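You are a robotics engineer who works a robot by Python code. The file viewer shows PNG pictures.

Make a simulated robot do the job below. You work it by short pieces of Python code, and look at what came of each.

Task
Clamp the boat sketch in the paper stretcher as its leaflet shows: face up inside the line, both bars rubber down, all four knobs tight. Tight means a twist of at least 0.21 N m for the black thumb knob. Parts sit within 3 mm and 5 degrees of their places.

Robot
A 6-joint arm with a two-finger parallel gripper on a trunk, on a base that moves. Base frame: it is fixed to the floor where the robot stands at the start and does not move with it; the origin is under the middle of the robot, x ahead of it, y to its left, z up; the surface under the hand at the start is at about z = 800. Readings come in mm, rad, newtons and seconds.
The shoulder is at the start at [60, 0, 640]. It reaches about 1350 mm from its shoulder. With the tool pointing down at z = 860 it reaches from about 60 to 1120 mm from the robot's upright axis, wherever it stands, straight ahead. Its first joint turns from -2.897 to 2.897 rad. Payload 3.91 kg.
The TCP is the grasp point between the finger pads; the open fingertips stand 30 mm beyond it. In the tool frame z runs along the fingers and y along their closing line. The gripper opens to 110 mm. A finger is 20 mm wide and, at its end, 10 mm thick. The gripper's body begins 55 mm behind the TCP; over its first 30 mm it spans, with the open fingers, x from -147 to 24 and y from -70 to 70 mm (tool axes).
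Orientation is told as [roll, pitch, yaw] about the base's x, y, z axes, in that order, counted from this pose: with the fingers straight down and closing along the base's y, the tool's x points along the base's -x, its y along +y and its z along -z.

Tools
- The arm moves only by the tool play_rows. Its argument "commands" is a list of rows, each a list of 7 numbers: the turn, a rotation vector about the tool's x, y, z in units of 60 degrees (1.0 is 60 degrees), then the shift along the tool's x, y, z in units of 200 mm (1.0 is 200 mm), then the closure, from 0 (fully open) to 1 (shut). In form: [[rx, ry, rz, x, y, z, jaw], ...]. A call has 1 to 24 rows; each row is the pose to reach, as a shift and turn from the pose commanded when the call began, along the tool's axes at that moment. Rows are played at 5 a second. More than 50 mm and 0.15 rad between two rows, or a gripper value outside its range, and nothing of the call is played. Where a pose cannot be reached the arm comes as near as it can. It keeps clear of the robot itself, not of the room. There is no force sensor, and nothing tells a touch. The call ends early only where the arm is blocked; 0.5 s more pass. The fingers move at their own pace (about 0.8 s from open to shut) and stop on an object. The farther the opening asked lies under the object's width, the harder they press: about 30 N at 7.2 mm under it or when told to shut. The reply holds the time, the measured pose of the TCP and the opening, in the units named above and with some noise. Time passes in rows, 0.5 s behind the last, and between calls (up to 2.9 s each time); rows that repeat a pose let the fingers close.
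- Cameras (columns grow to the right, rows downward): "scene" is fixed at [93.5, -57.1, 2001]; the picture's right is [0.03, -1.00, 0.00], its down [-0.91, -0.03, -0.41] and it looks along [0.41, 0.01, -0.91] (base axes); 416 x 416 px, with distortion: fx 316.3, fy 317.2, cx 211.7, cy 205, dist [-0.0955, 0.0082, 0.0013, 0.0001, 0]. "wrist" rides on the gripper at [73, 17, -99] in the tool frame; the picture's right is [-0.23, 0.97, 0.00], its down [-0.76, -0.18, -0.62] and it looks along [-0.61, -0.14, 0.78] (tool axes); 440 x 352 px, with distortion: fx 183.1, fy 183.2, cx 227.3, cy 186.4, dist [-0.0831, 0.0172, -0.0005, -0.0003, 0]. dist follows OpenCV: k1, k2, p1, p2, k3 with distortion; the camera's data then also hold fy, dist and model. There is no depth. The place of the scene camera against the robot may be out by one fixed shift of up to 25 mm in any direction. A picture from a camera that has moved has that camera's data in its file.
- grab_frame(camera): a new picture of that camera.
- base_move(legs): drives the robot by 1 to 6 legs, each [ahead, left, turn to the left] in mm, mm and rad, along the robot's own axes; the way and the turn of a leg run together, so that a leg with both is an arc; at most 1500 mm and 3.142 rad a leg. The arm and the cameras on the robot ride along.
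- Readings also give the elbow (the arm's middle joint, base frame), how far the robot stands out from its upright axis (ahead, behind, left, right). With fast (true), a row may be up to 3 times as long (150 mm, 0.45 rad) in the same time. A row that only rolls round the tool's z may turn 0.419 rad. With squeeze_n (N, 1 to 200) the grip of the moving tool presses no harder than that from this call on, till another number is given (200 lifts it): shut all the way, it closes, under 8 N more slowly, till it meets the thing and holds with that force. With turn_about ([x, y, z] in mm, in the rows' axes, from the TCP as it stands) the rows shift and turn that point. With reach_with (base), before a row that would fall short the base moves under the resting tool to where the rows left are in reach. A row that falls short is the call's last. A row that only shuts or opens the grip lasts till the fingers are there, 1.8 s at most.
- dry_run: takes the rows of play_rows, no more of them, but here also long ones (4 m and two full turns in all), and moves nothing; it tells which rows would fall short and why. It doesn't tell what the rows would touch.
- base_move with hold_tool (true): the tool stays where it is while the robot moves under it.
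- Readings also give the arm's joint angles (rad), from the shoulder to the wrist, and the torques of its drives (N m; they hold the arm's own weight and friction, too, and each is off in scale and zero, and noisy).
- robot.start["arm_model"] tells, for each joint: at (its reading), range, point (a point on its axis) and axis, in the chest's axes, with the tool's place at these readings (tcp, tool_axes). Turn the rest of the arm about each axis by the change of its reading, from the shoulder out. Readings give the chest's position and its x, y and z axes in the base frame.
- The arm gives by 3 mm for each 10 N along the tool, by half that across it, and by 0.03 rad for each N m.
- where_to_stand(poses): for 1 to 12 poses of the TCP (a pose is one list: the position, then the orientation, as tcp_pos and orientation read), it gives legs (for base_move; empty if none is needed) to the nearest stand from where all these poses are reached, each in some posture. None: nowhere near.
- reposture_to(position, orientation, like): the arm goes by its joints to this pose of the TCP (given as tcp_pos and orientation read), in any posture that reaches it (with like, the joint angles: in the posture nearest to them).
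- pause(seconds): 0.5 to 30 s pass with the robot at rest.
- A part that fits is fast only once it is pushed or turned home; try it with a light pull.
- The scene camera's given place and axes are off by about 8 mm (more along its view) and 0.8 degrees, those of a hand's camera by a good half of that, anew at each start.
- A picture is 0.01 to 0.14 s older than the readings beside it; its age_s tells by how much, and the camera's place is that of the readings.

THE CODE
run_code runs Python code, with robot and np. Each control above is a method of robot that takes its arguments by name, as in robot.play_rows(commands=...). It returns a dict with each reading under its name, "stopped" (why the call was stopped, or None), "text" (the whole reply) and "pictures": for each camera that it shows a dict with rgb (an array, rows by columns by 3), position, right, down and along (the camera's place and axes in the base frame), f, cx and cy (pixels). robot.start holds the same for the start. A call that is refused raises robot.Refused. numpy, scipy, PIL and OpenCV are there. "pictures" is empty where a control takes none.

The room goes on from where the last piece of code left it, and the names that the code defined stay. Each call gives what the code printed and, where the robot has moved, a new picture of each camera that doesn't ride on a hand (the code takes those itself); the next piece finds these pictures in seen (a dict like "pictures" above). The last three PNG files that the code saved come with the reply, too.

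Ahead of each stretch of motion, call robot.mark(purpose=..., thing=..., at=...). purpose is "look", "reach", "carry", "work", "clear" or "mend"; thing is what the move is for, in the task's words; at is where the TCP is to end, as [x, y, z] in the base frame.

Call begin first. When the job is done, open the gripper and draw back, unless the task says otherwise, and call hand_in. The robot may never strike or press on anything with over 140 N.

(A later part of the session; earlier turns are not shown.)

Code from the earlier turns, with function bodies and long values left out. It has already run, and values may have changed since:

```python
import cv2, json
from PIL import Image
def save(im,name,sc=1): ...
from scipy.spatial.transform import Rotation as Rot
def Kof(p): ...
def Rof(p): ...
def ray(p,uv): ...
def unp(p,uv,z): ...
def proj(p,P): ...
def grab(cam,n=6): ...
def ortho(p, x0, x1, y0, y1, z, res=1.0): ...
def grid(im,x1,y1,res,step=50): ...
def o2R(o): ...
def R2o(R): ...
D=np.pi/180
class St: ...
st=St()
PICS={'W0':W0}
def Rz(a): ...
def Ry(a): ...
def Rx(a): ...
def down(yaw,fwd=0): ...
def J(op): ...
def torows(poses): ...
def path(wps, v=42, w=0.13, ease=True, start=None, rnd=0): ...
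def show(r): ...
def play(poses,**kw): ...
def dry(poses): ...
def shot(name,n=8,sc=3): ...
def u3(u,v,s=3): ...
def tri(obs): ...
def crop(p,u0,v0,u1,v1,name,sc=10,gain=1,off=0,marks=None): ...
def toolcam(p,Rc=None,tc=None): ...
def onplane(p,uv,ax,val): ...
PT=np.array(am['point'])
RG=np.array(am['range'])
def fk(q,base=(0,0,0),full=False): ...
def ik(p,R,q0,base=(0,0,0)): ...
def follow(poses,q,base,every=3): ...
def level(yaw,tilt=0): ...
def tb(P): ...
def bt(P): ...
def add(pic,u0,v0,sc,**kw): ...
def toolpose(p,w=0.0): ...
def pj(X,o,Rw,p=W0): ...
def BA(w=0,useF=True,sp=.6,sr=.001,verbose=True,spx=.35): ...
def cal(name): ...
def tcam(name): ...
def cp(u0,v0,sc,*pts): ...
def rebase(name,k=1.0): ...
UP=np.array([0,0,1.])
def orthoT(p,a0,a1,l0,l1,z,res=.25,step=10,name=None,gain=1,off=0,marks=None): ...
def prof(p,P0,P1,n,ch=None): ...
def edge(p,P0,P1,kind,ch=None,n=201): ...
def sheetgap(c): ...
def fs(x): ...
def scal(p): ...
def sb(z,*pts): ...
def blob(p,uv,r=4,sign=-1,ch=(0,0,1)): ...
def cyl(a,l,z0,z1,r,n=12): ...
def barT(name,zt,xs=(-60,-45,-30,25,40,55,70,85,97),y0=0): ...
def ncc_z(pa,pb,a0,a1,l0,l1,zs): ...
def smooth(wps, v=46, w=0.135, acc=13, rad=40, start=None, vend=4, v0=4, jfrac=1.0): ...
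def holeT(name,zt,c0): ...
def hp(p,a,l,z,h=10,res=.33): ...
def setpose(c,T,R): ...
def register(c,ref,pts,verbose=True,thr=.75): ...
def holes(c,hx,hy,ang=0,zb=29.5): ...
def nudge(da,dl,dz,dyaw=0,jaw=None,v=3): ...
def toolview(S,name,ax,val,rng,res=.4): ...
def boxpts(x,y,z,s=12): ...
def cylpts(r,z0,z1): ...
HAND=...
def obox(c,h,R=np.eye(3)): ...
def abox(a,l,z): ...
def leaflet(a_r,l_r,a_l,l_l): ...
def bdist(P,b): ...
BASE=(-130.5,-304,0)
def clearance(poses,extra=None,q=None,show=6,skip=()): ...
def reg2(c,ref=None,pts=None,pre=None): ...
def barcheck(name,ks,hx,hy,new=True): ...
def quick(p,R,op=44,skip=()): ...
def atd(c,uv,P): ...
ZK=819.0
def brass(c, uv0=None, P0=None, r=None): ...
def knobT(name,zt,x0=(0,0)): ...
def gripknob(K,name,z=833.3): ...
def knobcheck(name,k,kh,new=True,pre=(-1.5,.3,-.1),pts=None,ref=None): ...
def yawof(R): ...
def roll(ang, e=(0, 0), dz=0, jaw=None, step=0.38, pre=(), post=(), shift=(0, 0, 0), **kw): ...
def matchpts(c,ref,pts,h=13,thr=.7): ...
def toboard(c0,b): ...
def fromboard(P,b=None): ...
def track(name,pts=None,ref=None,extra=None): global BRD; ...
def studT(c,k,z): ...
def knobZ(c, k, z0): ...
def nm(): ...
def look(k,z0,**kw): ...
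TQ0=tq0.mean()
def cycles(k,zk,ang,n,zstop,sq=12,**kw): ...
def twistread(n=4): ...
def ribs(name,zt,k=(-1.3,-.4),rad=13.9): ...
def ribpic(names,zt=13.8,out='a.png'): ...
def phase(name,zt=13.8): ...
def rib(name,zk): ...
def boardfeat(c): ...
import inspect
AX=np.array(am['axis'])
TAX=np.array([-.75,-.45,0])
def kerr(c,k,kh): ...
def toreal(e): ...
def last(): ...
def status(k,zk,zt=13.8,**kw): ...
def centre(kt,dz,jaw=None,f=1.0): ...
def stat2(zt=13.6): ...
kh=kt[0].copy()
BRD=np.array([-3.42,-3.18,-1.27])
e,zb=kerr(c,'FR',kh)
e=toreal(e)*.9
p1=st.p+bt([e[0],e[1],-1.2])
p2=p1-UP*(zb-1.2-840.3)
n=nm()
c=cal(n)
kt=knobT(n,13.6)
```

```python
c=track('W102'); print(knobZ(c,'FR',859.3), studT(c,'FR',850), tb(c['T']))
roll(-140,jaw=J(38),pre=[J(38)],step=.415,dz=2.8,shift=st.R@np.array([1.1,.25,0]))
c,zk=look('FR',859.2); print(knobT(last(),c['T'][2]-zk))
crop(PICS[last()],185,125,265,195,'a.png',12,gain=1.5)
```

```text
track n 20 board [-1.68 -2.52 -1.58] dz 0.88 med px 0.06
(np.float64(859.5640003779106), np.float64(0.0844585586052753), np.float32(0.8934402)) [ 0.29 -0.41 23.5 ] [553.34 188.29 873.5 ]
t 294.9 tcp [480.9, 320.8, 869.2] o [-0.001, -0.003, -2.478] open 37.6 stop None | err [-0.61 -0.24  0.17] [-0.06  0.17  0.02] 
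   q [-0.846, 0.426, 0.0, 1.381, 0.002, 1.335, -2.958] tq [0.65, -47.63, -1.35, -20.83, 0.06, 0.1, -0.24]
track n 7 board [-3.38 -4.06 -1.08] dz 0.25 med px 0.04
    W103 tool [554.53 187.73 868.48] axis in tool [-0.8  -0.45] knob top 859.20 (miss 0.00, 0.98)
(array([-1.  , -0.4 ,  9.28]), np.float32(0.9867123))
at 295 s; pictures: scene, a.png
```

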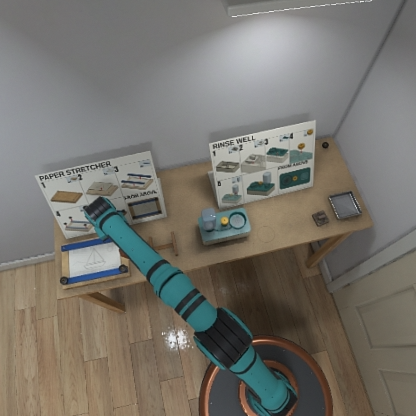

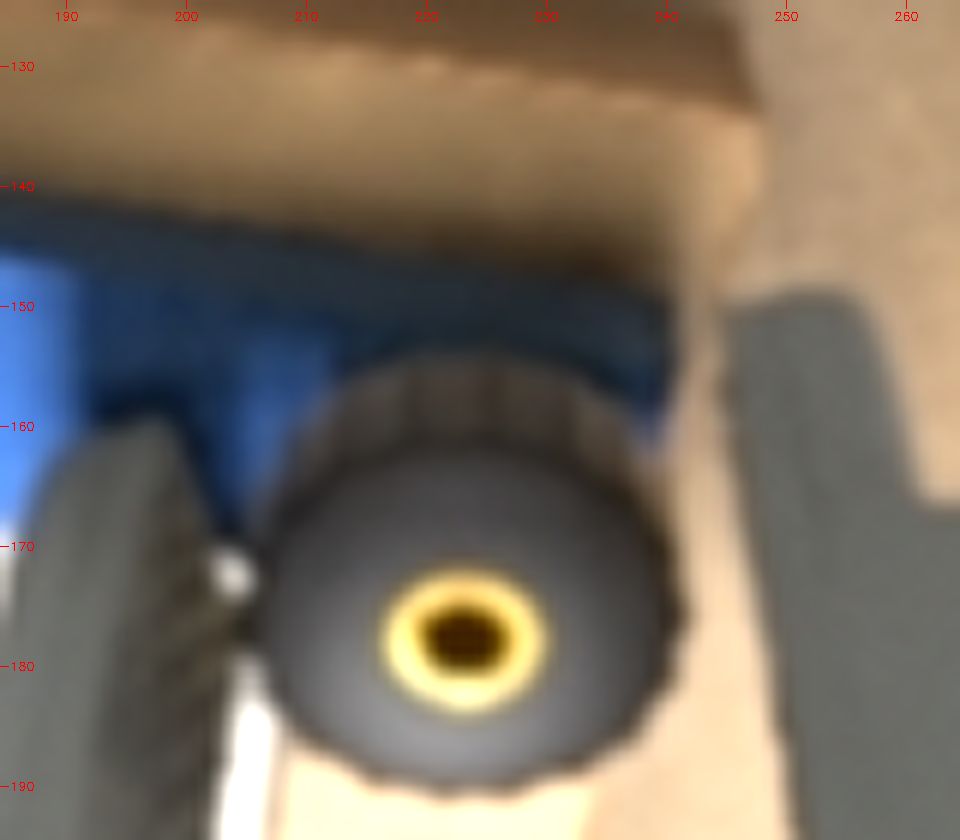

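```python
robot.mark(purpose='work',thing='third knob',at=[float(x) for x in st.p])
c,zk,why=cycles('FR',zk,140,4,856.2); print(zk,why)
```

```text
t 297.9 tcp [481.0, 321.3, 869.2] o [0.002, -0.001, 1.363] open 28.6 stop None | err [-0.51  0.26  0.17] [0.08 0.1  0.09] 
   q [-0.846, 0.424, 0.0, 1.381, 0.0, 1.332, -0.515] tq [1.81, -49.77, -0.74, -20.32, -0.03, -0.17, -0.31]
track n 19 board [-1.43 -3.21 -1.41] dz -0.22 med px 0.06
    W104 tool [552.83 187.36 868.38] axis in tool [-0.72 -0.46] knob top 858.83 (miss 0.27, 0.91)
    twist -0.08  drop 0.37
t 300.3 tcp [481.2, 321.0, 868.8] o [0.0, -0.004, -2.472] open 38.6 stop None | err [-0.31 -0.04 -0.23] [-0.14  0.18  0.36] 
   q [-0.846, 0.428, 0.0, 1.379, 0.0, 1.335, -2.964] tq [0.12, -48.28, -0.76, -21.47, 0.14, 0.09, -0.25]
track n 6 board [-3.75 -2.91 -1.23] dz -0.14 med px 0.06
    W105 tool [555.59 187.86 868.4 ] axis in tool [-1.79 -0.8 ] knob top 858.95 (miss 0.18, 0.98)
t 303.2 tcp [481.2, 321.1, 868.8] o [0.002, 0.003, 1.363] open 28.7 stop None | err [-0.31  0.06 -0.23] [-0.14  0.15  0.09] 
   q [-0.846, 0.426, 0.0, 1.381, 0.0, 1.332, -0.513] tq [-0.31, -49.1, -0.44, -20.89, 0.25, -0.11, -0.27]
track n 19 board [-0.99 -1.54 -1.41] dz 0.56 med px 0.06
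    W106 tool [552.82 187.29 867.84] axis in tool [-0.83 -0.44] knob top 858.94 (miss 0.17, 0.92)
    twist -0.04  drop 0.00
t 305.6 tcp [480.9, 322.0, 868.6] o [0.0, -0.002, -2.472] open 37.5 stop None | err [-0.61  0.96 -0.43] [-0.07  0.09  0.36] 
   q [-0.846, 0.428, 0.0, 1.379, -0.002, 1.333, -2.962] tq [-0.02, -48.84, -1.01, -20.84, 0.0, 0.08, -0.28]
track n 9 board [-3.48 -3.14 -1.34] dz -0.27 med px 0.06
    W107 tool [555.48 188.95 868.27] axis in tool [-2.22  0.21] knob top 858.34 (miss 0.01, 0.98)
t 308.6 tcp [481.4, 321.5, 868.7] o [0.002, -0.001, 1.366] open 29.1 stop None | err [-0.11  0.46 -0.33] [0.08 0.1  0.27] 
   q [-0.846, 0.426, 0.0, 1.381, 0.002, 1.33, -0.517] tq [1.22, -51.91, -1.38, -22.54, 0.2, -0.38, -0.17]
track n 19 board [-0.88 -2.78 -1.28] dz -0.21 med px 0.06
    W108 tool [552.63 186.78 868.07] axis in tool [-1.31 -0.39] knob top 858.33 (miss 0.17, 0.93)
    twist 0.06  drop 0.00
t 311.0 tcp [481.3, 322.2, 868.7] o [-0.007, -0.001, -2.474] open 38.1 stop None | err [-0.21  1.16 -0.33] [0.28 0.29 0.25] 
   q [-0.845, 0.426, 0.0, 1.377, 0.007, 1.333, -2.962] tq [-0.26, -46.99, -1.0, -20.78, 0.02, 0.18, -0.14]
track n 9 board [-3.96 -2.76 -1.05] dz -0.29 med px 0.08
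    W109 tool [555.14 188.01 869.1 ] axis in tool [-1.53 -0.35] knob top 858.33 (miss 0.00, 0.98)
t 313.9 tcp [481.2, 322.2, 868.5] o [-0.001, -0.003, 1.361] open 28.2 stop None | err [-0.31  1.16 -0.53] [ 0.16 -0.09 -0.02] 
   q [-0.846, 0.424, 0.0, 1.381, 0.0, 1.328, -0.513] tq [-0.39, -48.3, -1.21, -18.92, 0.42, 0.59, -0.38]
track n 19 board [-0.9  -2.02 -1.35] dz -0.77 med px 0.07
    W110 tool [552.68 187.19 868.65] axis in tool [-0.88 -0.48] knob top 857.96 (miss 0.27, 0.91)
    twist -0.15  drop 0.37
t 316.3 tcp [481.5, 321.2, 869.2] o [-0.001, -0.002, -2.476] open 38.3 stop None | err [-0.01  0.16  0.17] [-0.03  0.13  0.14] 
   q [-0.846, 0.426, 0.0, 1.379, 0.002, 1.335, -2.96] tq [0.4, -48.38, -1.09, -20.06, -0.02, 0.02, -0.19]
track n 8 board [-3.24 -3.44 -1.04] dz 0.14 med px 0.09
    W111 tool [554.01 187.58 869.39] axis in tool [-0.3  -0.35] knob top 857.96 (miss 0.00, 0.98)
857.9648178163598 open
at 316 s; pictures: scene
```

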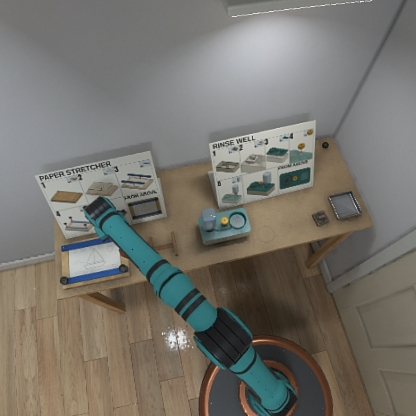

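```python
c,zk,why=cycles('FR',zk,140,3,856.2); print(zk,why)
if why=='open' and zk>856.3:
    r=roll(140,jaw=1.0,pre=[1.0],step=.415,squeeze_n=12); c,zk=look('FR',zk-.4); print(r['joint torques'][6]-TQ0)
save(PICS[last()]['rgb'],'a.png',2)
```

```text
t 319.2 tcp [480.7, 322.9, 868.5] o [0.003, -0.003, 1.36] open 28.5 stop None | err [-0.81  1.86 -0.53] [ 0.2   0.13 -0.08] 
   q [-0.846, 0.426, 0.0, 1.379, 0.003, 1.332, -0.513] tq [2.01, -49.34, -1.07, -18.5, -0.15, 0.87, -0.29]
track n 19 board [-1.29 -2.48 -1.38] dz -1.02 med px 0.06
    W112 tool [553.32 188.16 868.64] axis in tool [ 0.26 -0.41] knob top 857.46 (miss 0.00, 0.91)
    twist -0.06  drop 0.50
t 321.6 tcp [480.9, 322.4, 868.1] o [-0.006, -0.002, -2.478] open 37.6 stop None | err [-0.61  1.36 -0.93] [0.2  0.3  0.02] 
   q [-0.845, 0.428, 0.0, 1.377, 0.005, 1.333, -2.96] tq [-0.19, -48.28, -1.41, -20.41, 0.0, 0.14, -0.24]
track n 6 board [-3.28 -3.13 -1.2 ] dz 0.56 med px 0.08
    W113 tool [555.46 188.1  868.89] axis in tool [-1.86 -0.41] knob top 857.21 (miss 0.08, 0.98)
t 324.3 tcp [481.8, 321.3, 868.9] o [0.0, 0.004, 1.361] open 28.8 stop None | err [ 0.29  0.26 -0.13] [-0.22  0.05 -0.02] 
   q [-0.846, 0.428, 0.0, 1.379, -0.003, 1.335, -0.511] tq [-2.31, -48.6, -0.6, -21.53, 0.51, -0.99, -0.34]
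track n 19 board [-0.82 -1.97 -1.36] dz -0.49 med px 0.07
    W114 tool [552.44 186.73 867.89] axis in tool [-1.52 -0.52] knob top 856.85 (miss 0.27, 0.92)
    twist -0.11  drop 0.37
t 326.7 tcp [481.8, 321.6, 869.4] o [-0.004, 0.006, -2.472] open 38.2 stop None | err [0.29 0.56 0.37] [ 0.39 -0.13  0.37] 
   q [-0.846, 0.424, 0.0, 1.382, 0.002, 1.326, -2.964] tq [0.02, -47.79, -0.9, -20.55, 0.02, -0.01, -0.18]
track n 8 board [-3.59 -4.09 -1.11] dz -0.51 med px 0.08
    W115 tool [555.34 187.78 869.11] axis in tool [-1.72 -0.72] knob top 856.96 (miss 0.18, 0.98)
t 329.6 tcp [481.1, 320.4, 868.5] o [0.003, -0.002, 1.359] open 28.1 stop None | err [-0.41 -0.64 -0.53] [ 0.15  0.14 -0.13] 
   q [-0.846, 0.426, 0.0, 1.379, 0.003, 1.332, -0.513] tq [-1.0, -50.09, -1.19, -21.42, 0.49, 0.57, -0.51]
track n 19 board [-1.02 -2.71 -1.54] dz -0.59 med px 0.07
    W116 tool [552.88 187.33 867.9 ] axis in tool [-0.72 -0.46] knob top 856.72 (miss 0.08, 0.91)
    twist -0.28  drop 0.25
856.7155191133869 loaded
at 330 s; pictures: scene, a.png
```

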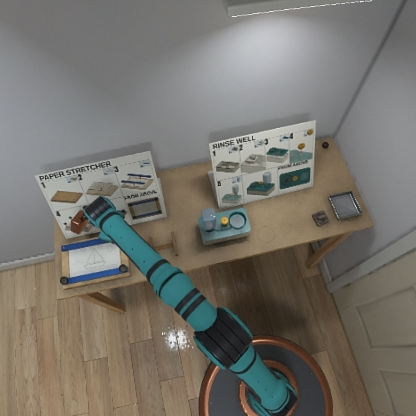

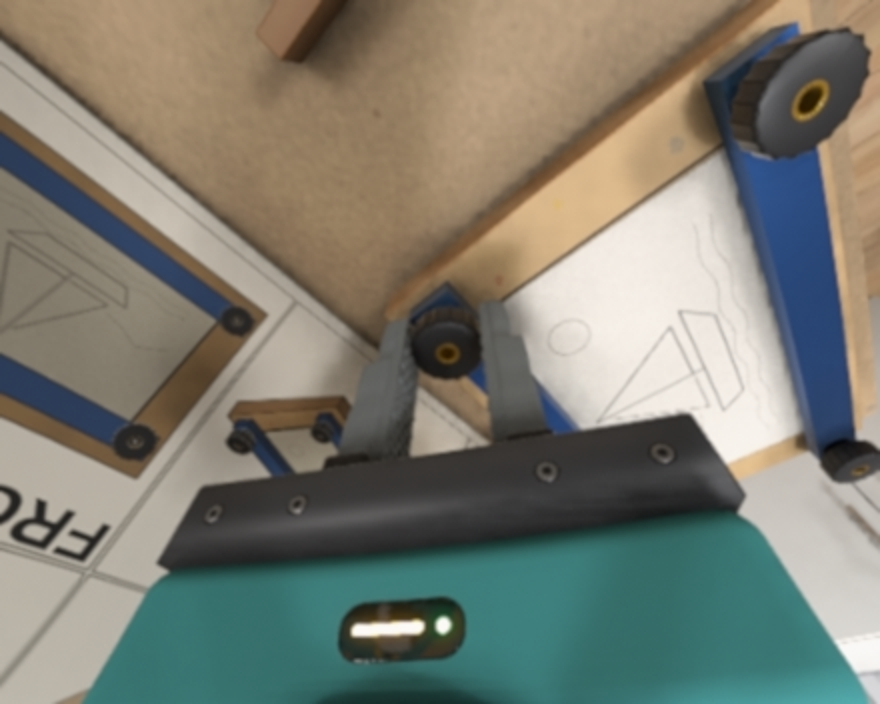

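```python
def cycles(k,zk,ang,n,sq=12,back_first=False,**kw):
    for i in range(n):
        if i or back_first: roll(-ang,jaw=J(38),pre=[J(38)],step=.415)
        b0=BRD.copy()
        r=roll(ang,jaw=1.0,pre=[1.0],step=.415,squeeze_n=sq); t=r['joint torques'][6]-TQ0
        c,z1=look(k,zk-.5,**kw); print('    twist %.2f  drop %.2f'%(t,zk-z1)); zk=z1
        if t>.22 or abs(BRD[2]-b0[2])>1: return c,zk,'loaded'
    return c,zk,'free'
c,zk,why=cycles('FR',zk,140,2,back_first=True); print(zk,why)
save(PICS[last()]['rgb'],'a.png',2)
```

```text
t 332.0 tcp [481.7, 319.5, 869.6] o [-0.004, -0.002, -2.474] open 38.5 stop None | err [ 0.19 -1.54  0.57] [0.11 0.23 0.25] 
   q [-0.845, 0.426, 0.0, 1.381, 0.002, 1.332, -2.962] tq [0.38, -47.72, -0.21, -20.32, 0.05, -0.01, -0.24]
t 335.0 tcp [481.8, 320.0, 869.7] o [0.001, 0.003, 1.365] open 28.6 stop None | err [ 0.29 -1.04  0.67] [-0.16  0.09  0.21] 
   q [-0.846, 0.426, 0.0, 1.379, 0.0, 1.333, -0.517] tq [1.56, -49.05, -1.55, -21.85, 0.11, 0.01, -0.37]
track n 19 board [-1.16 -3.37 -1.44] dz -0.82 med px 0.05
    W117 tool [552.9  187.41 868.47] axis in tool [-0.67 -0.43] knob top 856.22 (miss 0.00, 0.91)
    twist -0.14  drop 0.50
t 337.4 tcp [481.5, 319.2, 869.8] o [-0.003, 0.004, -2.474] open 37.7 stop None | err [-0.01 -1.84  0.77] [ 0.28 -0.07  0.25] 
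   q [-0.845, 0.422, 0.0, 1.384, 0.002, 1.325, -2.964] tq [0.0, -48.03, -1.18, -21.41, 0.0, 0.16, -0.27]
t 340.3 tcp [481.6, 321.0, 868.7] o [0.005, 0.0, 1.36] open 29.0 stop None | err [ 0.09 -0.04 -0.33] [ 0.06  0.28 -0.08] 
   q [-0.845, 0.426, 0.0, 1.381, 0.003, 1.332, -0.515] tq [0.94, -49.27, -0.85, -20.75, 0.19, 0.11, -0.15]
track n 19 board [-0.86 -2.81 -1.44] dz -1.05 med px 0.05
    W118 tool [552.93 187.33 867.74] axis in tool [-0.69 -0.43] knob top 855.85 (miss 0.27, 0.91)
    twist 0.08  drop 0.36
855.8528727853725 free
at 340 s; pictures: scene, a.png
```

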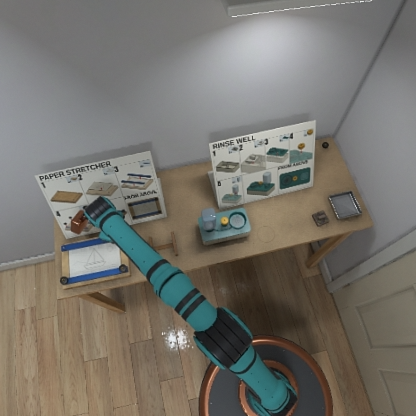

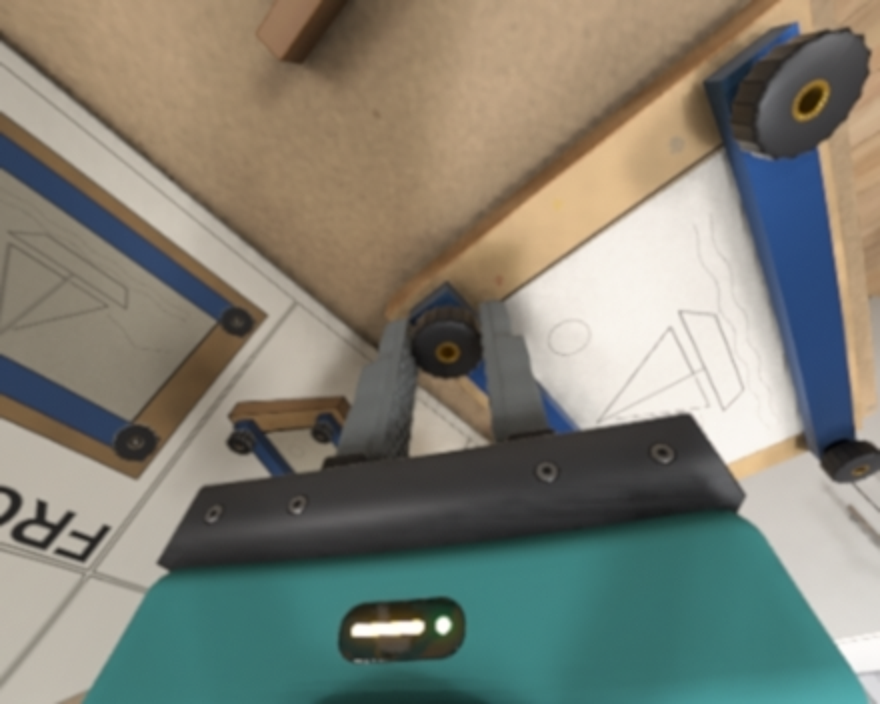

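```python
print(bt([791,-772,819]), tb([BASE[0],BASE[1],0]))
print([ (k,np.round(tb(p['tcp'])).tolist(),round(float(yawof(p['Rt'])))) for k,p in PICS.items() if k[0]=='W' and tb(p['tcp'])[1]<-300])
s=grab('scene'); crop(s,285,110,365,230,'a.png',9,gain=1.3)
```

```text
[ 966.67 -535.91  819.  ] [-206.09 -258.79    0.  ]
[('W0', [361.0, -472.0, 1064.0], 0), ('W15', [526.0, -529.0, 870.0], 105), ('W16', [523.0, -526.0, 833.0], 104), ('W18', [513.0, -510.0, 863.0], 105), ('W19', [517.0, -508.0, 829.0], 105), ('W20', [516.0, -508.0, 840.0], 105), ('W21', [385.0, -401.0, 924.0], 105), ('W29', [510.0, -720.0, 910.0], 17), ('W30', [680.0, -716.0, 857.0], 17), ('W31', [676.0, -714.0, 832.0], 18), ('W32', [677.0, -715.0, 845.0], 18), ('W33', [402.0, -449.0, 919.0], 100), ('W73', [428.0, -367.0, 858.0], 120), ('W73g', [428.0, -369.0, 833.0], 120), ('W98', [444.0, -522.0, 860.0], 120), ('W98g', [444.0, -523.0, 833.0], 120)]
at 340 s; pictures: a.png
```

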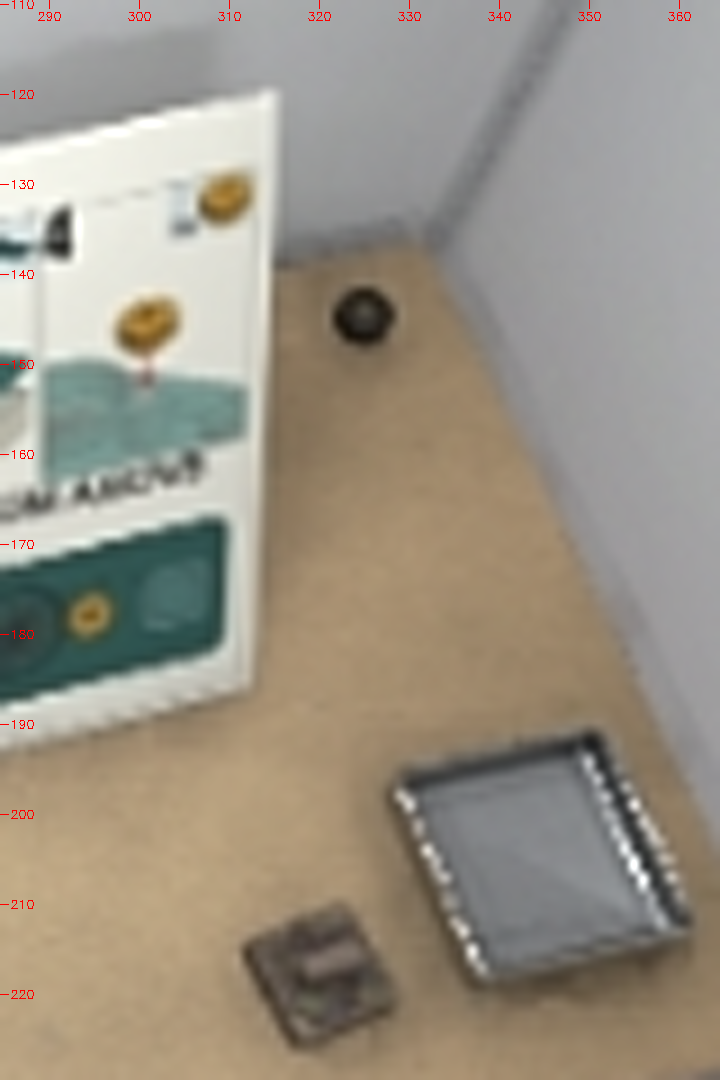

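```python
Image.fromarray(np.hstack([cv2.resize(PICS[k]['rgb'],None,fx=1.6,fy=1.6,interpolation=cv2.INTER_CUBIC) for k in('W29','W30')])).save('a.png')
K4=bt([791,-772,814.])
res=[]
for yaw in range(-180,180,5):
    for lean in range(-60,61,5):
        R=down(yaw,lean); z0=22
        p=K4-R@np.array([0,0,z0])
        tips=np.array([[x,y,30] for x in(-10,10) for y in(-30,30)])@R.T+p
        if tips[:,2].min()<803: p=p+R[:,2]*-(803-tips[:,2].min())/abs(R[2,2])
        zmin=min((p+v@R.T)[:,2].min() for v in HAND.values())-800.7
        b=quick(p,R,40)
        res.append((min(b[0],zmin),yaw,lean,b,round(zmin)))
res.sort(key=lambda x:-x[0])
for r_ in res[:15]: print(r_)
for L_ in (0,5,10,15,20,25,30,35,40,45):
    x=[r_ for r_ in res if abs(r_[2])==L_]; print(L_,x[:4])
```

```text
(np.float64(18.356989680343986), -180, -25, (23, 'cam', 'wallB'), 18)
(np.float64(18.356989680343986), -175, -25, (22, 'cam', 'wallB'), 18)
(np.float64(18.356989680343986), -170, -25, (21, 'body', 'wallR'), 18)
(np.float64(18.356989680343986), 170, -25, (26, 'cam', 'wallB'), 18)
(np.float64(18.356989680343986), 175, -25, (24, 'cam', 'wallB'), 18)
(17, -165, -25, (17, 'wrist', 'wallR'), 18)
(17, 10, 50, (17, 'brown', 'wallB'), 17)
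(17, 15, 50, (17, 'wrist', 'wallR'), 17)
(16, 165, -20, (16, 'cam', 'wallB'), 32)
(15, 165, -25, (15, 'brown', 'rw0'), 18)
(14, 170, -20, (14, 'cam', 'wallB'), 32)
(13, 5, 50, (13, 'brown', 'wallB'), 17)
(12, 175, -20, (12, 'cam', 'wallB'), 32)
(10, -180, -20, (10, 'cam', 'wallB'), 32)
(9, -175, -20, (9, 'cam', 'wallB'), 32)
0 [(-15, 85, 0, (-15, 'brown', 'wallB'), 88), (-15, 155, 0, (-15, 'cam', 'wallB'), 88), (-16, 150, 0, (-16, 'cam', 'wallR'), 88), (-17, 90, 0, (-17, 'cam', 'wallR'), 88)]
5 [(-6, 155, -5, (-6, 'cam', 'wallB'), 75), (-8, 90, -5, (-8, 'wrist', 'wallB'), 75), (-8, 95, -5, (-8, 'cam', 'wallR'), 75), (-9, 100, -5, (-9, 'cam', 'wallR'), 75)]
10 [(3, 155, -10, (3, 'cam', 'wallR'), 61), (-1, 150, -10, (-1, 'brown', 'rw0'), 61), (-2, 160, -10, (-2, 'cam', 'wallB'), 61), (-3, 105, -10, (-3, 'wrist', 'wallB'), 61)]
15 [(8, 160, -15, (8, 'cam', 'wallB'), 47), (5, 165, -15, (5, 'cam', 'wallB'), 47), (2, 170, -15, (2, 'cam', 'wallB'), 47), (1, 155, -15, (1, 'brown', 'rw0'), 47)]
20 [(16, 165, -20, (16, 'cam', 'wallB'), 32), (14, 170, -20, (14, 'cam', 'wallB'), 32), (12, 175, -20, (12, 'cam', 'wallB'), 32), (10, -180, -20, (10, 'cam', 'wallB'), 32)]
25 [(np.float64(18.356989680343986), -180, -25, (23, 'cam', 'wallB'), 18), (np.float64(18.356989680343986), -175, -25, (22, 'cam', 'wallB'), 18), (np.float64(18.356989680343986), -170, -25, (21, 'body', 'wallR'), 18), (np.float64(18.356989680343986), 170, -25, (26, 'cam', 'wallB'), 18)]
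30 [(np.float64(4.180108514108383), -180, -30, (27, 'body', 'wallR'), 4), (np.float64(4.180108514108383), -175, -30, (24, 'body', 'wallR'), 4), (np.float64(4.180108514108383), -170, -30, (22, 'body', 'wallR'), 4), (np.float64(4.180108514108383), -165, -30, (17, 'wrist', 'wallR'), 4)]
35 [(np.float64(-10.011081413160127), -160, -35, (5, 'wrist', 'wallR'), -10), (np.float64(-10.011081413160127), 160, -35, (-1, 'brown', 'rw0'), -10), (np.float64(-10.011081413160241), -180, -35, (29, 'body', 'wallR'), -10), (np.float64(-10.011081413160241), -175, -35, (25, 'body', 'wallR'), -10)]
40 [(-7, 15, 40, (-7, 'brown', 'wallB'), 44), (-8, 20, 40, (-8, 'brown', 'wallB'), 44), (-9, 25, 40, (-9, 'brown', 'wallB'), 44), (-11, 10, 40, (-11, 'brown', 'wallB'), 44)]
45 [(7, 15, 45, (7, 'brown', 'wallB'), 31), (3, 10, 45, (3, 'brown', 'wallB'), 31), (3, 20, 45, (3, 'wrist', 'wallR'), 31), (-2, 5, 45, (-2, 'brown', 'wallB'), 31)]
at 340 s; pictures: a.png
```

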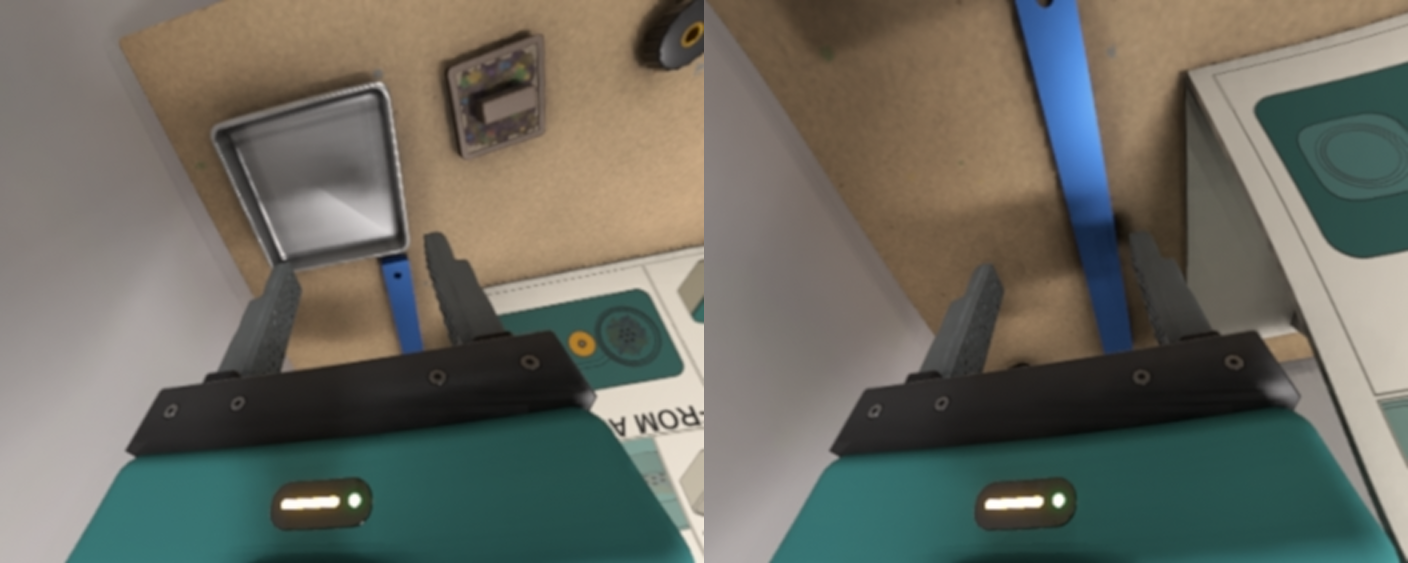

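```python
q_now=np.array(st.last['joint angles'])
def g4(yaw,lean,x0=0,K=K4,zmin=803):
    R=down(yaw,lean); p=K-R@np.array([x0,0,22])
    tips=np.array([[x,y,30] for x in(-10,10) for y in(-30,30)])@R.T+p
    p=p+R[:,2]*-(zmin-tips[:,2].min())/abs(R[2,2]); return p,R
for yaw,q7 in ((155,-2.9),(158,-2.9),(160,-2.9),(162,-2.9),(-184,2.9),(-182,2.9),(-180,2.9),(-177,2.9),(-173,2.9)):
    for lean in(-18,-21,-24):
        p,R=g4(yaw,lean); q,ok=ik(p,R,np.array([.2,.6,0,1.1,0,1.0,q7]),BASE)
        zmin=min((p+v@R.T)[:,2].min() for v in HAND.values())-800.7
        print(yaw,lean,np.round(tb(p),1),'q',np.round(q,2),ok,quick(p,R,40),'table',round(zmin),'knob in tool',np.round(R.T@(K4-p),1))
```

```text
155 -18 [ 785.9 -767.7  834.6] q [ 0.21  0.78  0.    0.89 -0.08  1.18 -2.89] True (0, 'brown', 'rw0') table 38 knob in tool [ 0.   0.  21.7]
155 -21 [ 785.  -766.9  834.6] q [ 0.2   0.75  0.    0.94 -0.09  1.1  -2.88] True (0, 'brown', 'rw0') table 30 knob in tool [-0.  -0.  22.1]
155 -24 [ 784.  -766.1  834.5] q [ 0.2   0.72  0.    1.   -0.11  1.02 -2.87] True (-2, 'brown', 'rw0') table 21 knob in tool [ 0.  -0.  22.4]
158 -18 [ 785.7 -767.9  834.6] q [ 0.21  0.77  0.    0.89 -0.06  1.17 -2.95] True (4, 'brown', 'rw0') table 38 knob in tool [-0.  -0.  21.7]
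158 -21 [ 784.7 -767.2  834.6] q [ 0.21  0.75  0.    0.95 -0.07  1.09 -2.94] True (1, 'brown', 'rw0') table 30 knob in tool [-0.   0.  22.1]
158 -24 [ 783.7 -766.5  834.5] q [ 0.21  0.72  0.    1.   -0.08  1.01 -2.93] True (-2, 'brown', 'rw0') table 21 knob in tool [-0.  -0.  22.4]
160 -18 [ 785.5 -768.1  834.6] q [ 0.21  0.77  0.    0.89 -0.05  1.17 -2.99] True (8, 'brown', 'rw0') table 38 knob in tool [ 0.  -0.  21.7]
160 -21 [ 784.5 -767.4  834.6] q [ 0.21  0.75  0.    0.95 -0.06  1.09 -2.99] True (6, 'brown', 'rw0') table 30 knob in tool [ 0.  -0.  22.1]
160 -24 [ 783.6 -766.7  834.5] q [ 0.21  0.72  0.    1.   -0.07  1.01 -2.98] True (3, 'brown', 'rw0') table 21 knob in tool [-0.   0.  22.4]
162 -18 [ 785.4 -768.3  834.6] q [ 0.21  0.77  0.    0.89 -0.03  1.17 -3.03] False (11, 'brown', 'rw0') table 38 knob in tool [ 0.  -0.  21.7]
162 -21 [ 784.4 -767.7  834.6] q [ 0.21  0.74  0.    0.95 -0.04  1.08 -3.03] False (10, 'brown', 'rw0') table 30 knob in tool [ 0.   0.  22.1]
162 -24 [ 783.4 -767.   834.5] q [ 0.21  0.72  0.    1.   -0.05  1.01 -3.02] False (9, 'brown', 'rw0') table 21 knob in tool [ 0.   0.  22.4]
-184 -18 [ 784.7 -769.8  834.6] q [0.23 0.77 0.   0.89 0.05 1.17 2.97] True (6, 'cam', 'wallB') table 38 knob in tool [-0.  -0.  21.7]
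-184 -21 [ 783.5 -769.4  834.6] q [0.23 0.75 0.   0.95 0.07 1.09 2.96] True (14, 'cam', 'wallB') table 30 knob in tool [-0.   0.  22.1]
-184 -24 [ 782.4 -769.   834.5] q [0.23 0.72 0.   1.   0.08 1.01 2.95] True (21, 'cam', 'wallB') table 21 knob in tool [ 0.   0.  22.4]
-182 -18 [ 784.6 -770.   834.6] q [0.23 0.77 0.   0.89 0.07 1.17 2.93] True (6, 'cam', 'wallB') table 38 knob in tool [ 0.   0.  21.7]
-182 -21 [ 783.5 -769.6  834.6] q [0.24 0.75 0.   0.95 0.08 1.09 2.92] True (13, 'cam', 'wallB') table 30 knob in tool [ 0.  -0.  22.1]
-182 -24 [ 782.3 -769.3  834.5] q [0.24 0.72 0.   1.   0.1  1.02 2.9 ] True (21, 'cam', 'wallB') table 21 knob in tool [-0.  -0.  22.4]
-180 -18 [ 784.5 -770.2  834.6] q [0.24 0.78 0.   0.89 0.08 1.18 2.89] True (5, 'cam', 'wallB') table 38 knob in tool [ 0.   0.  21.7]
-180 -21 [ 783.4 -769.9  834.6] q [0.24 0.75 0.   0.94 0.1  1.1  2.87] True (12, 'cam', 'wallB') table 30 knob in tool [-0.   0.  22.1]
-180 -24 [ 782.2 -769.6  834.5] q [0.24 0.72 0.   0.99 0.11 1.02 2.86] True (20, 'cam', 'wallB') table 21 knob in tool [-0.   0.  22.4]
-177 -18 [ 784.5 -770.6  834.6] q [0.24 0.78 0.   0.88 0.1  1.18 2.83] True (4, 'cam', 'wallB') table 38 knob in tool [-0.   0.  21.7]
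-177 -21 [ 783.3 -770.3  834.6] q [0.24 0.75 0.   0.94 0.12 1.11 2.81] True (12, 'cam', 'wallB') table 30 knob in tool [ 0.  -0.  22.1]
-177 -24 [ 782.1 -770.1  834.5] q [0.25 0.73 0.   0.99 0.14 1.03 2.8 ] True (20, 'cam', 'wallB') table 21 knob in tool [ 0.  -0.  22.4]
-173 -18 [ 784.4 -771.   834.6] q [0.24 0.78 0.   0.88 0.12 1.19 2.75] True (3, 'cam', 'wallB') table 38 knob in tool [-0.   0.  21.7]
-173 -21 [ 783.2 -770.9  834.6] q [0.25 0.76 0.   0.93 0.15 1.12 2.73] True (11, 'cam', 'wallB') table 30 knob in tool [ 0.  -0.  22.1]
-173 -24 [ 782.  -770.7  834.5] q [0.25 0.73 0.   0.98 0.17 1.05 2.71] True (19, 'cam', 'wallB') table 21 knob in tool [-0.   0.  22.4]
at 340 s; pictures: none, as the robot has not moved
```

```python
pg,Rg4=g4(-182,-24); hov4=pg-Rg4[:,2]*38
p0=st.p.copy(); print(tb(p0),tb(hov4))
W=[(p0+bt([-3,-2,38]),down(76),J(46)),(bt([450,30,965]),down(35),J(46)),(bt([415,-170,978]),down(-15),J(46)),(bt([465,-430,965]),down(-85),J(46)),(bt([520,-620,940]),down(-140,-5),J(46)),(bt([575,-715,922]),down(-172,-14),J(46))]
PA=smooth(W,start=(p0,st.R,J(42)),v=50,w=.225,acc=20,rad=28,v0=8,vend=10)
print(len(PA)); qA=clearance(PA,show=7)
for p_,R_,j_ in PA: print(np.round(tb(p_),1), round(float(yawof(R_)),1))
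PB=smooth([(bt([680,-752,895]),down(-181,-23),J(46)),(hov4,Rg4,J(44))],start=PA[-1],v=36,rad=25)
print(len(PB)); clearance(PB,q=qA,show=7)
```

```text
[549.16 182.6  869.03] [ 767.54 -764.69  869.19]
23
clear [(('fing', 'bottle'), 28, 10), (('brown', 'ps0'), 29, 0), (('fing', 'ps0'), 39, 0), (('brown', 'bottle'), 40, 7), (('body', 'bottle'), 44, 10), (('fing', 'yel'), 54, 11), (('body', 'ps0'), 55, 0)] unreach [] q7 -0.50..2.66 q end [0.31 0.37 0.   1.39 0.11 1.17 2.66]
[547.8 181.7 886.7] 77.1
[536.8 165.9 911.4] 72.3
[512.2 127.4 927.5] 61.5
[486.9  87.8 942.7] 50.7
[461.8  48.2 957.9] 40.0
[445.5   3.9 966.7] 28.5
[436.9 -44.6 969.8] 16.3
[428.5 -93.1 973. ] 4.2
[ 420.  -141.6  976.2] -7.9
[ 419.  -189.6  976.9] -20.3
[ 427.9 -236.8  974.7] -33.0
[ 436.9 -284.1  972.3] -45.7
[ 446.  -331.3  969.9] -58.4
[ 455.1 -378.6  967.6] -71.2
[ 464.6 -425.4  964.8] -83.9
[ 476.5 -469.9  959.8] -96.5
[ 489.2 -513.7  954. ] -109.2
[ 501.9 -557.4  948.2] -121.9
[ 514.7 -601.1  942.5] -134.5
[ 532.  -640.8  936.1] -146.9
[ 553.1 -677.2  929.2] -159.1
[ 568.3 -703.4  924.2] -168.0
[ 575. -715.  922.] -172.0
9
clear [(('body', 'wallR'), 30, 8), (('cam', 'wallB'), 35, 8), (('cam', 'wallR'), 38, 8), (('body', 'rw0'), 43, 5), (('brown', 'tray'), 46, 5), (('fing', 'wallR'), 47, 8), (('wrist', 'wallR'), 48, 8)] unreach [] q7 2.68..2.90 q end [0.24 0.68 0.   1.   0.1  1.05 2.9 ]
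at 340 s; pictures: none, as the robot has not moved
```

```python
def torows(poses):
    rows=[]; prev=np.zeros(3)
    for p,R,j in poses:
        rv=Rot.from_matrix(st.R.T@R).as_rotvec(); a_=np.linalg.norm(rv)
        if a_>1e-6:
            alt=rv*(1-2*np.pi/a_)
            if np.linalg.norm(alt-prev)<np.linalg.norm(rv-prev): rv=alt
        prev=rv; sh=st.R.T@(np.array(p)-st.p)/200
        rows.append([float(x) for x in np.r_[rv/(np.pi/3),sh,j]])
    return rows
print(np.round(torows(PA),2)[[0,10,15,16,17,18,22]])
r=dry(PA)
```

```text
[[ 0.    0.    0.02  0.01  0.   -0.09  0.6 ]
 [ 0.    0.    1.85  2.14 -0.42 -0.53  0.58]
 [-0.03 -0.01  2.91  3.07 -1.17 -0.45  0.58]
 [-0.06 -0.02  3.12  3.23 -1.33 -0.42  0.58]
 [-0.1  -0.03  3.33  3.4  -1.49 -0.4   0.58]
 [-0.14 -0.05  3.54  3.56 -1.64 -0.37  0.58]
 [-0.5  -0.35  4.11  3.93 -2.17 -0.26  0.58]]
every row is in reach
at 340 s; pictures: scene
```

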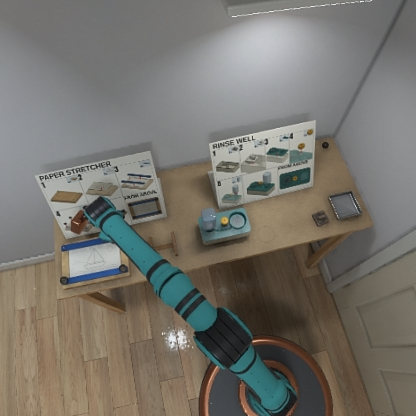

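```python
robot.mark(purpose='clear',thing='third knob',at=[float(x) for x in p0+UP*35]); play([(p0,st.R,J(42))],squeeze_n=200)
robot.mark(purpose='reach',thing='fourth knob',at=[float(x) for x in pg]); play(PA,fast=True)
n=nm(); shot(n,sc=2); print(n)
```

```text
t 341.0 tcp [481.5, 320.8, 869.0] o [0.005, 0.001, 1.358] open 42.1 stop None | err [-0.01 -0.24 -0.03] [ 0.    0.29 -0.19] 
   q [-0.845, 0.426, 0.0, 1.379, 0.003, 1.333, -0.513] tq [1.2, -48.6, -1.5, -21.12, 0.16, -0.09, -0.33]
t 347.1 tcp [744.8, -538.3, 920.3] o [-0.001, 0.243, -2.998] open 45.6 stop None | err [ 1.51 -0.37 -1.7 ] [0.04 0.08 0.24] 
   q [0.305, 0.36, 0.0, 1.396, 0.117, 1.162, 2.66] tq [0.07, -45.12, -0.89, -22.18, 0.23, -0.16, -0.29]
W119
at 347 s; pictures: scene, W119.png
```

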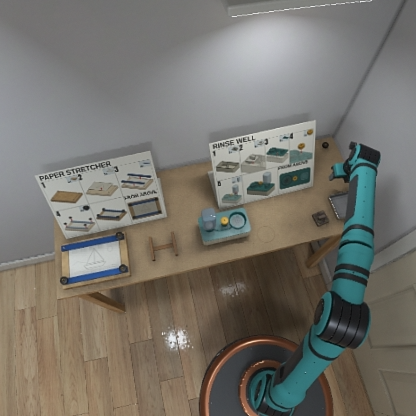

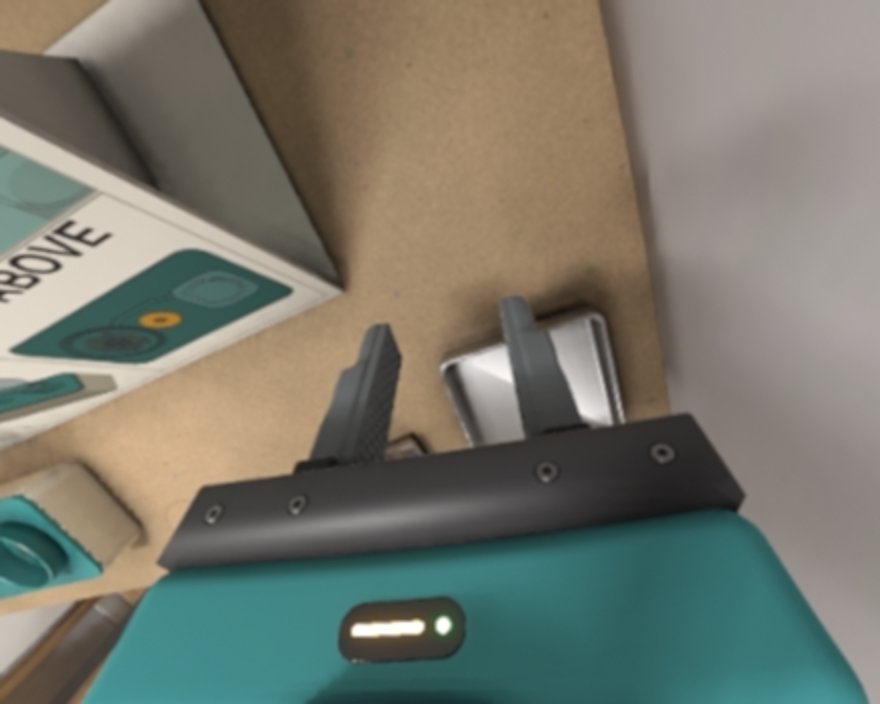

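```python
c=cal('W119')
print('table edge',tb(unp(c,np.array([[598,5],[620,120],[648,260],[668,405]])/2,800.7)))
print('leaflet',tb(unp(c,np.array([[343,289],[270,150],[203,3]])/2,800.7)))
s=grab('scene'); PICS['S119']=s
sc_=scal(s) if len(inspect.signature(scal).parameters) else scal()
T_,R_=c['T'],c['RT']
def corners(v): 
    a,b=v.min(0),v.max(0); return np.array([[x,y,z] for x in(a[0],b[0]) for y in(a[1],b[1]) for z in(a[2],b[2])])
uv=proj(sc_,np.vstack([T_+corners(HAND[k])@R_.T for k in('cam',)]))
crop(s,310,120,400,210,'a.png',11,gain=1.3,marks=uv)
```

```text
table edge [[ 698.08 -834.46  800.7 ]
 [ 642.37 -834.6   800.7 ]
 [ 559.64 -837.05  800.7 ]
 [ 447.37 -837.43  800.7 ]]
leaflet [[ 606.81 -642.11  800.7 ]
 [ 699.08 -636.98  800.7 ]
 [ 776.32 -637.73  800.7 ]]
at 347 s; pictures: a.png
```

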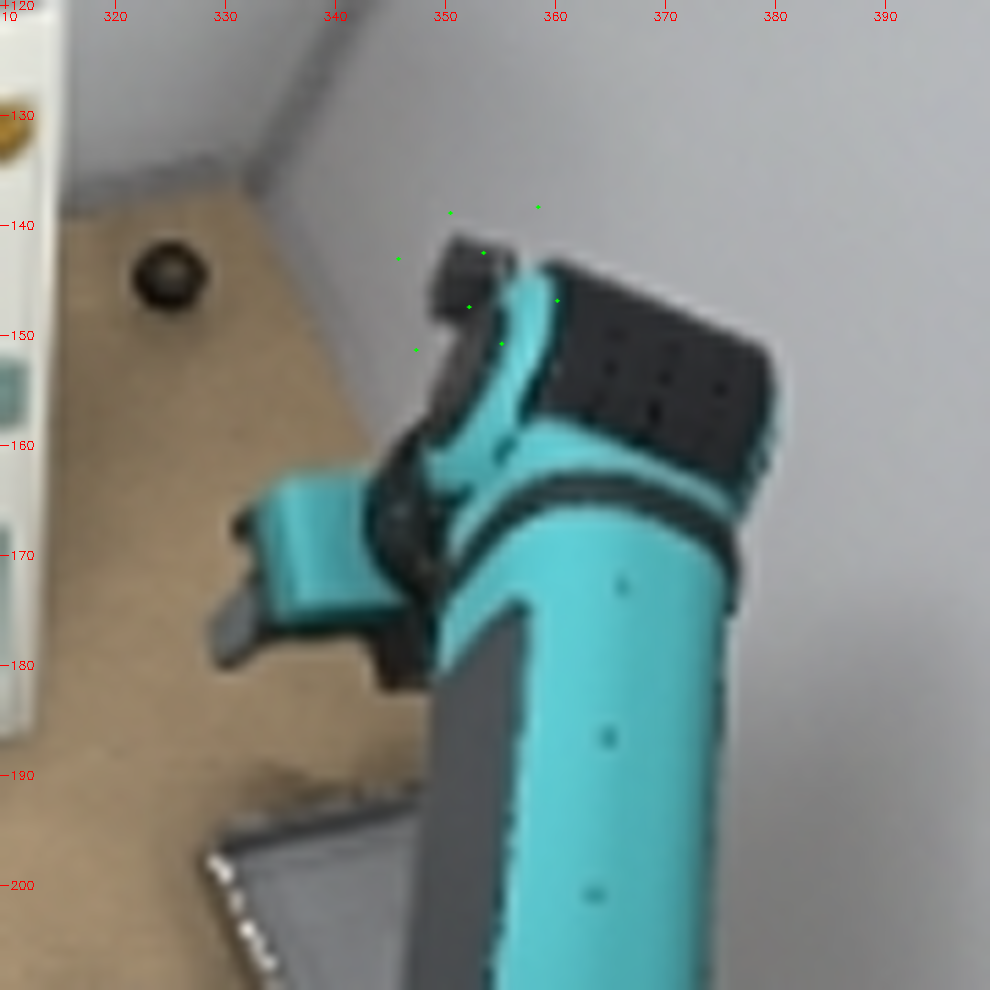

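```python
q=np.array(st.last['joint angles']); p_,R_,pts=fk(q,BASE,True); print(tb(pts), PT, AX)
w=pts[5]; fa=(pts[5]-pts[3]); fa/=np.linalg.norm(fa); ax6=np.cross(fa,R_[:,2]); ax6/=np.linalg.norm(ax6); print(tb(ax6))
uv=proj(sc_,np.array([w+ax6*t+UP*z for t in(-60,-40,0,40,60) for z in(0,40)]))
crop(s,330,125,400,195,'a.png',12,gain=1.3,marks=uv)
# right wall from its foot on the floor
print(tb(unp(sc_,np.array([[333,291],[345,315],[360,345],[376,378]]),0)))
crop(s,300,240,416,416,'b.png',5,gain=1.4)
```

```text
[[-149.15 -273.85  490.7 ]
 [-149.4  -273.56  640.7 ]
 [ -97.08 -307.23  807.21]
 [  61.59 -409.15 1179.73]
 [ 213.41 -506.89 1193.41]
 [ 521.01 -705.05 1125.8 ]
 [ 538.36 -707.31 1058.02]] [[  -1.1    0.5 -149.3]
 [  -1.4    0.7    0.7]
 [ -12.9   10.6  177.8]
 [  -5.     3.4  595.2]
 [ 126.9 -112.6  639.2]
 [ 406.3 -358.3  634.4]
 [ 406.6 -358.4  564.4]] [[ 0.   -0.   -1.  ]
 [ 0.66  0.75  0.  ]
 [ 0.    0.    0.  ]
 [ 0.66  0.75  0.  ]
 [ 0.75 -0.66 -0.01]
 [ 0.66  0.75  0.  ]
 [ 0.   -0.   -1.  ]]
[0.55 0.83 0.11]
[[ 223.97 -891.68    0.  ]
 [  67.76 -913.49    0.  ]
 [-119.36 -940.62    0.  ]
 [-316.23 -967.7    -0.  ]]
at 347 s; pictures: a.png, b.png
```

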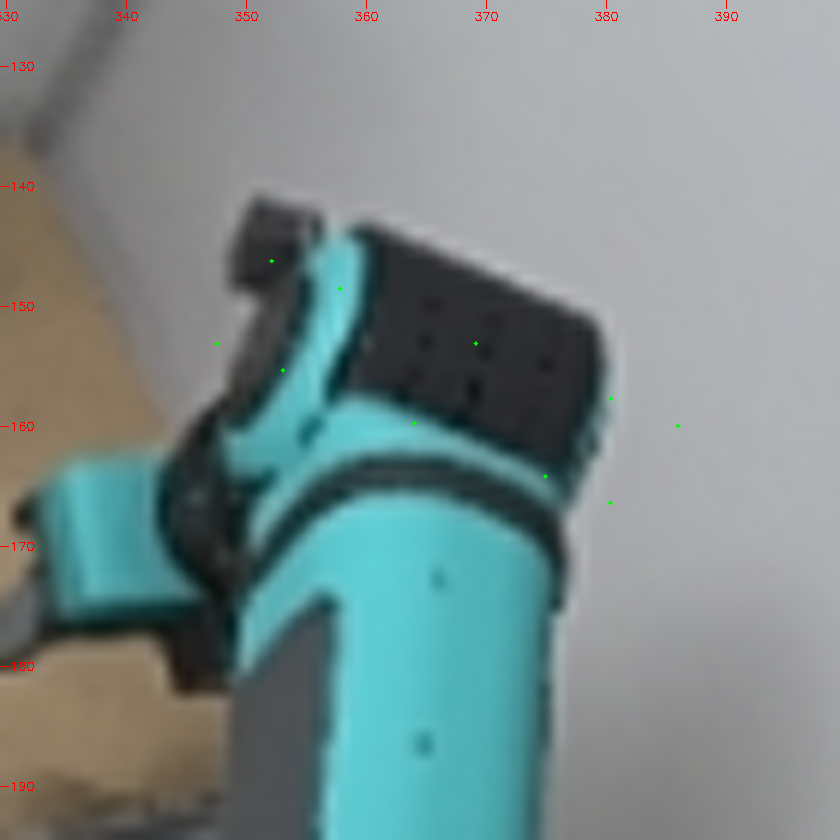

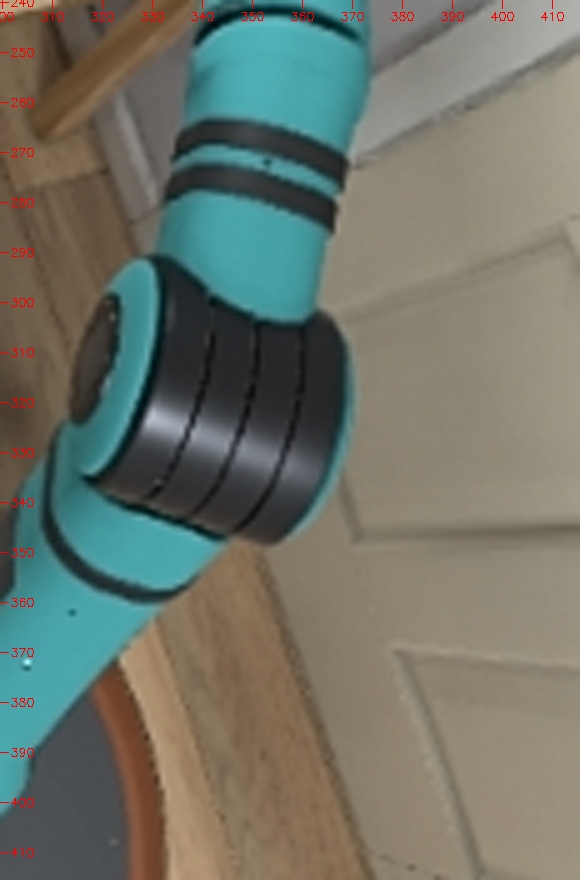

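```python
print(tb(unp(sc_,np.array([[352,350],[374,414]]),0)))
robot.mark(purpose='reach',thing='fourth knob',at=[float(x) for x in pg]); play(PB)
n=nm(); shot(n,sc=2); c=cal(n); K,s_=brass(c,P0=bt([791,-772,ZK]),r=UP); print(n,tb(K),s_,tb(c['T']))
```

```text
[[-133.17 -882.54    0.  ]
 [-491.36 -886.65    0.  ]]
t 349.3 tcp [943.3, -534.4, 866.8] o [-0.006, 0.412, 3.108] open 43.7 stop None | err [ 1.18  0.66 -2.39] [0.33 0.38 0.21] 
   q [0.243, 0.67, 0.0, 1.011, 0.101, 1.052, 2.902] tq [0.66, -60.85, -1.02, -21.34, 0.21, -0.52, -0.19]
W120 [ 793.42 -774.53  819.  ] 0.9033911 [ 768.73 -764.52  867.36]
at 349 s; pictures: scene, W120.png
```

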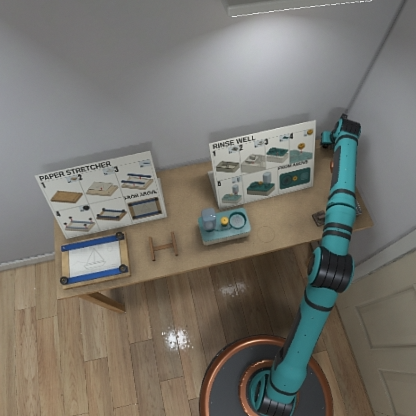

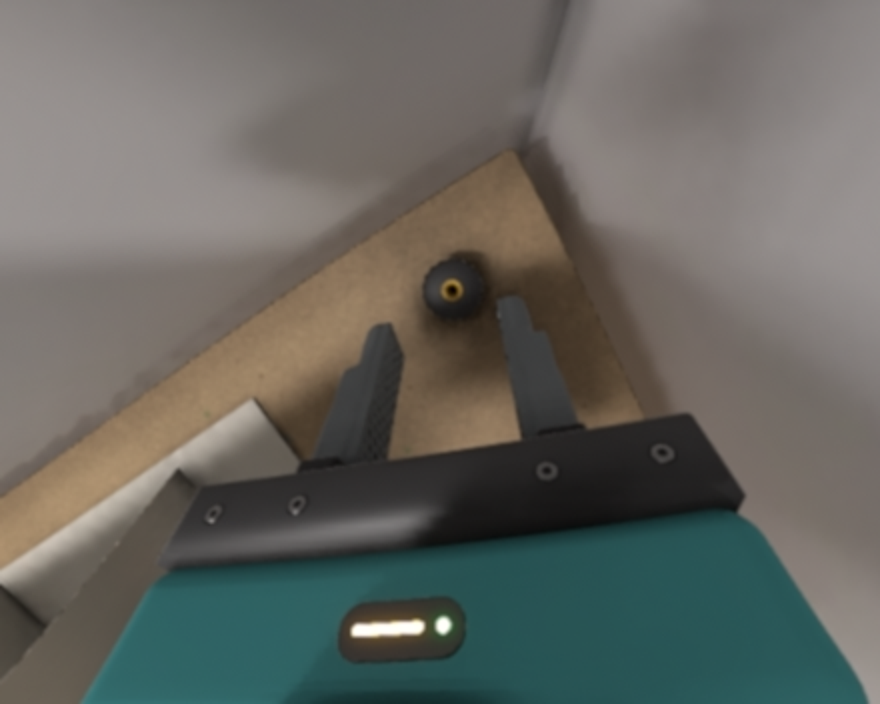

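```python
print('table corner',tb(unp(c,np.array([[513,151],[300,283],[0,497],[645,415]])/2,800.7)))
off=c['T']-st.p; print(off)
pg,Rg4=g4(-182,-24,K=np.array([K[0],K[1],814.])); pg=pg-Rg4@TAX-off*np.array([.7,.7,.4]); print(tb(pg),quick(pg,Rg4,40))
play(path([(pg-Rg4[:,2]*9,Rg4,J(42),15),(pg,Rg4,J(38),6)]))
n=nm(); shot(n,sc=0); c=cal(n); K,s_=brass(c,P0=K,r=UP); print(n,tb(K),s_,tb(c['T']),'grip centre in tool',c['RT'].T@(K-UP*5-c['T']))
crop(c,185,125,265,205,'a.png',12,gain=1.8,marks=proj(c,K[None]))
```

```text
table corner [[ 836.87 -831.47  800.7 ]
 [ 837.59 -700.84  800.7 ]
 [ 832.73 -373.17  800.7 ]
 [ 680.95 -835.36  800.7 ]]
[ 1.1   0.48 -1.83]
[ 784.4  -772.57  835.51] (19, 'cam', 'wallB')
t 351.0 tcp [961.4, -536.9, 834.1] o [-0.004, 0.417, 3.106] open 38.0 stop None | err [ 0.94  1.31 -1.41] [0.21 0.1  0.05] 
   q [0.239, 0.714, 0.0, 0.998, 0.099, 1.018, 2.902] tq [1.44, -62.6, -1.06, -21.62, 0.09, -0.56, -0.34]
W121 [ 792.59 -774.51  819.  ] 0.95105684 [ 785.93 -771.42  833.13] grip centre in tool [-1.11  1.04 20.43]
at 351 s; pictures: scene, a.png
```

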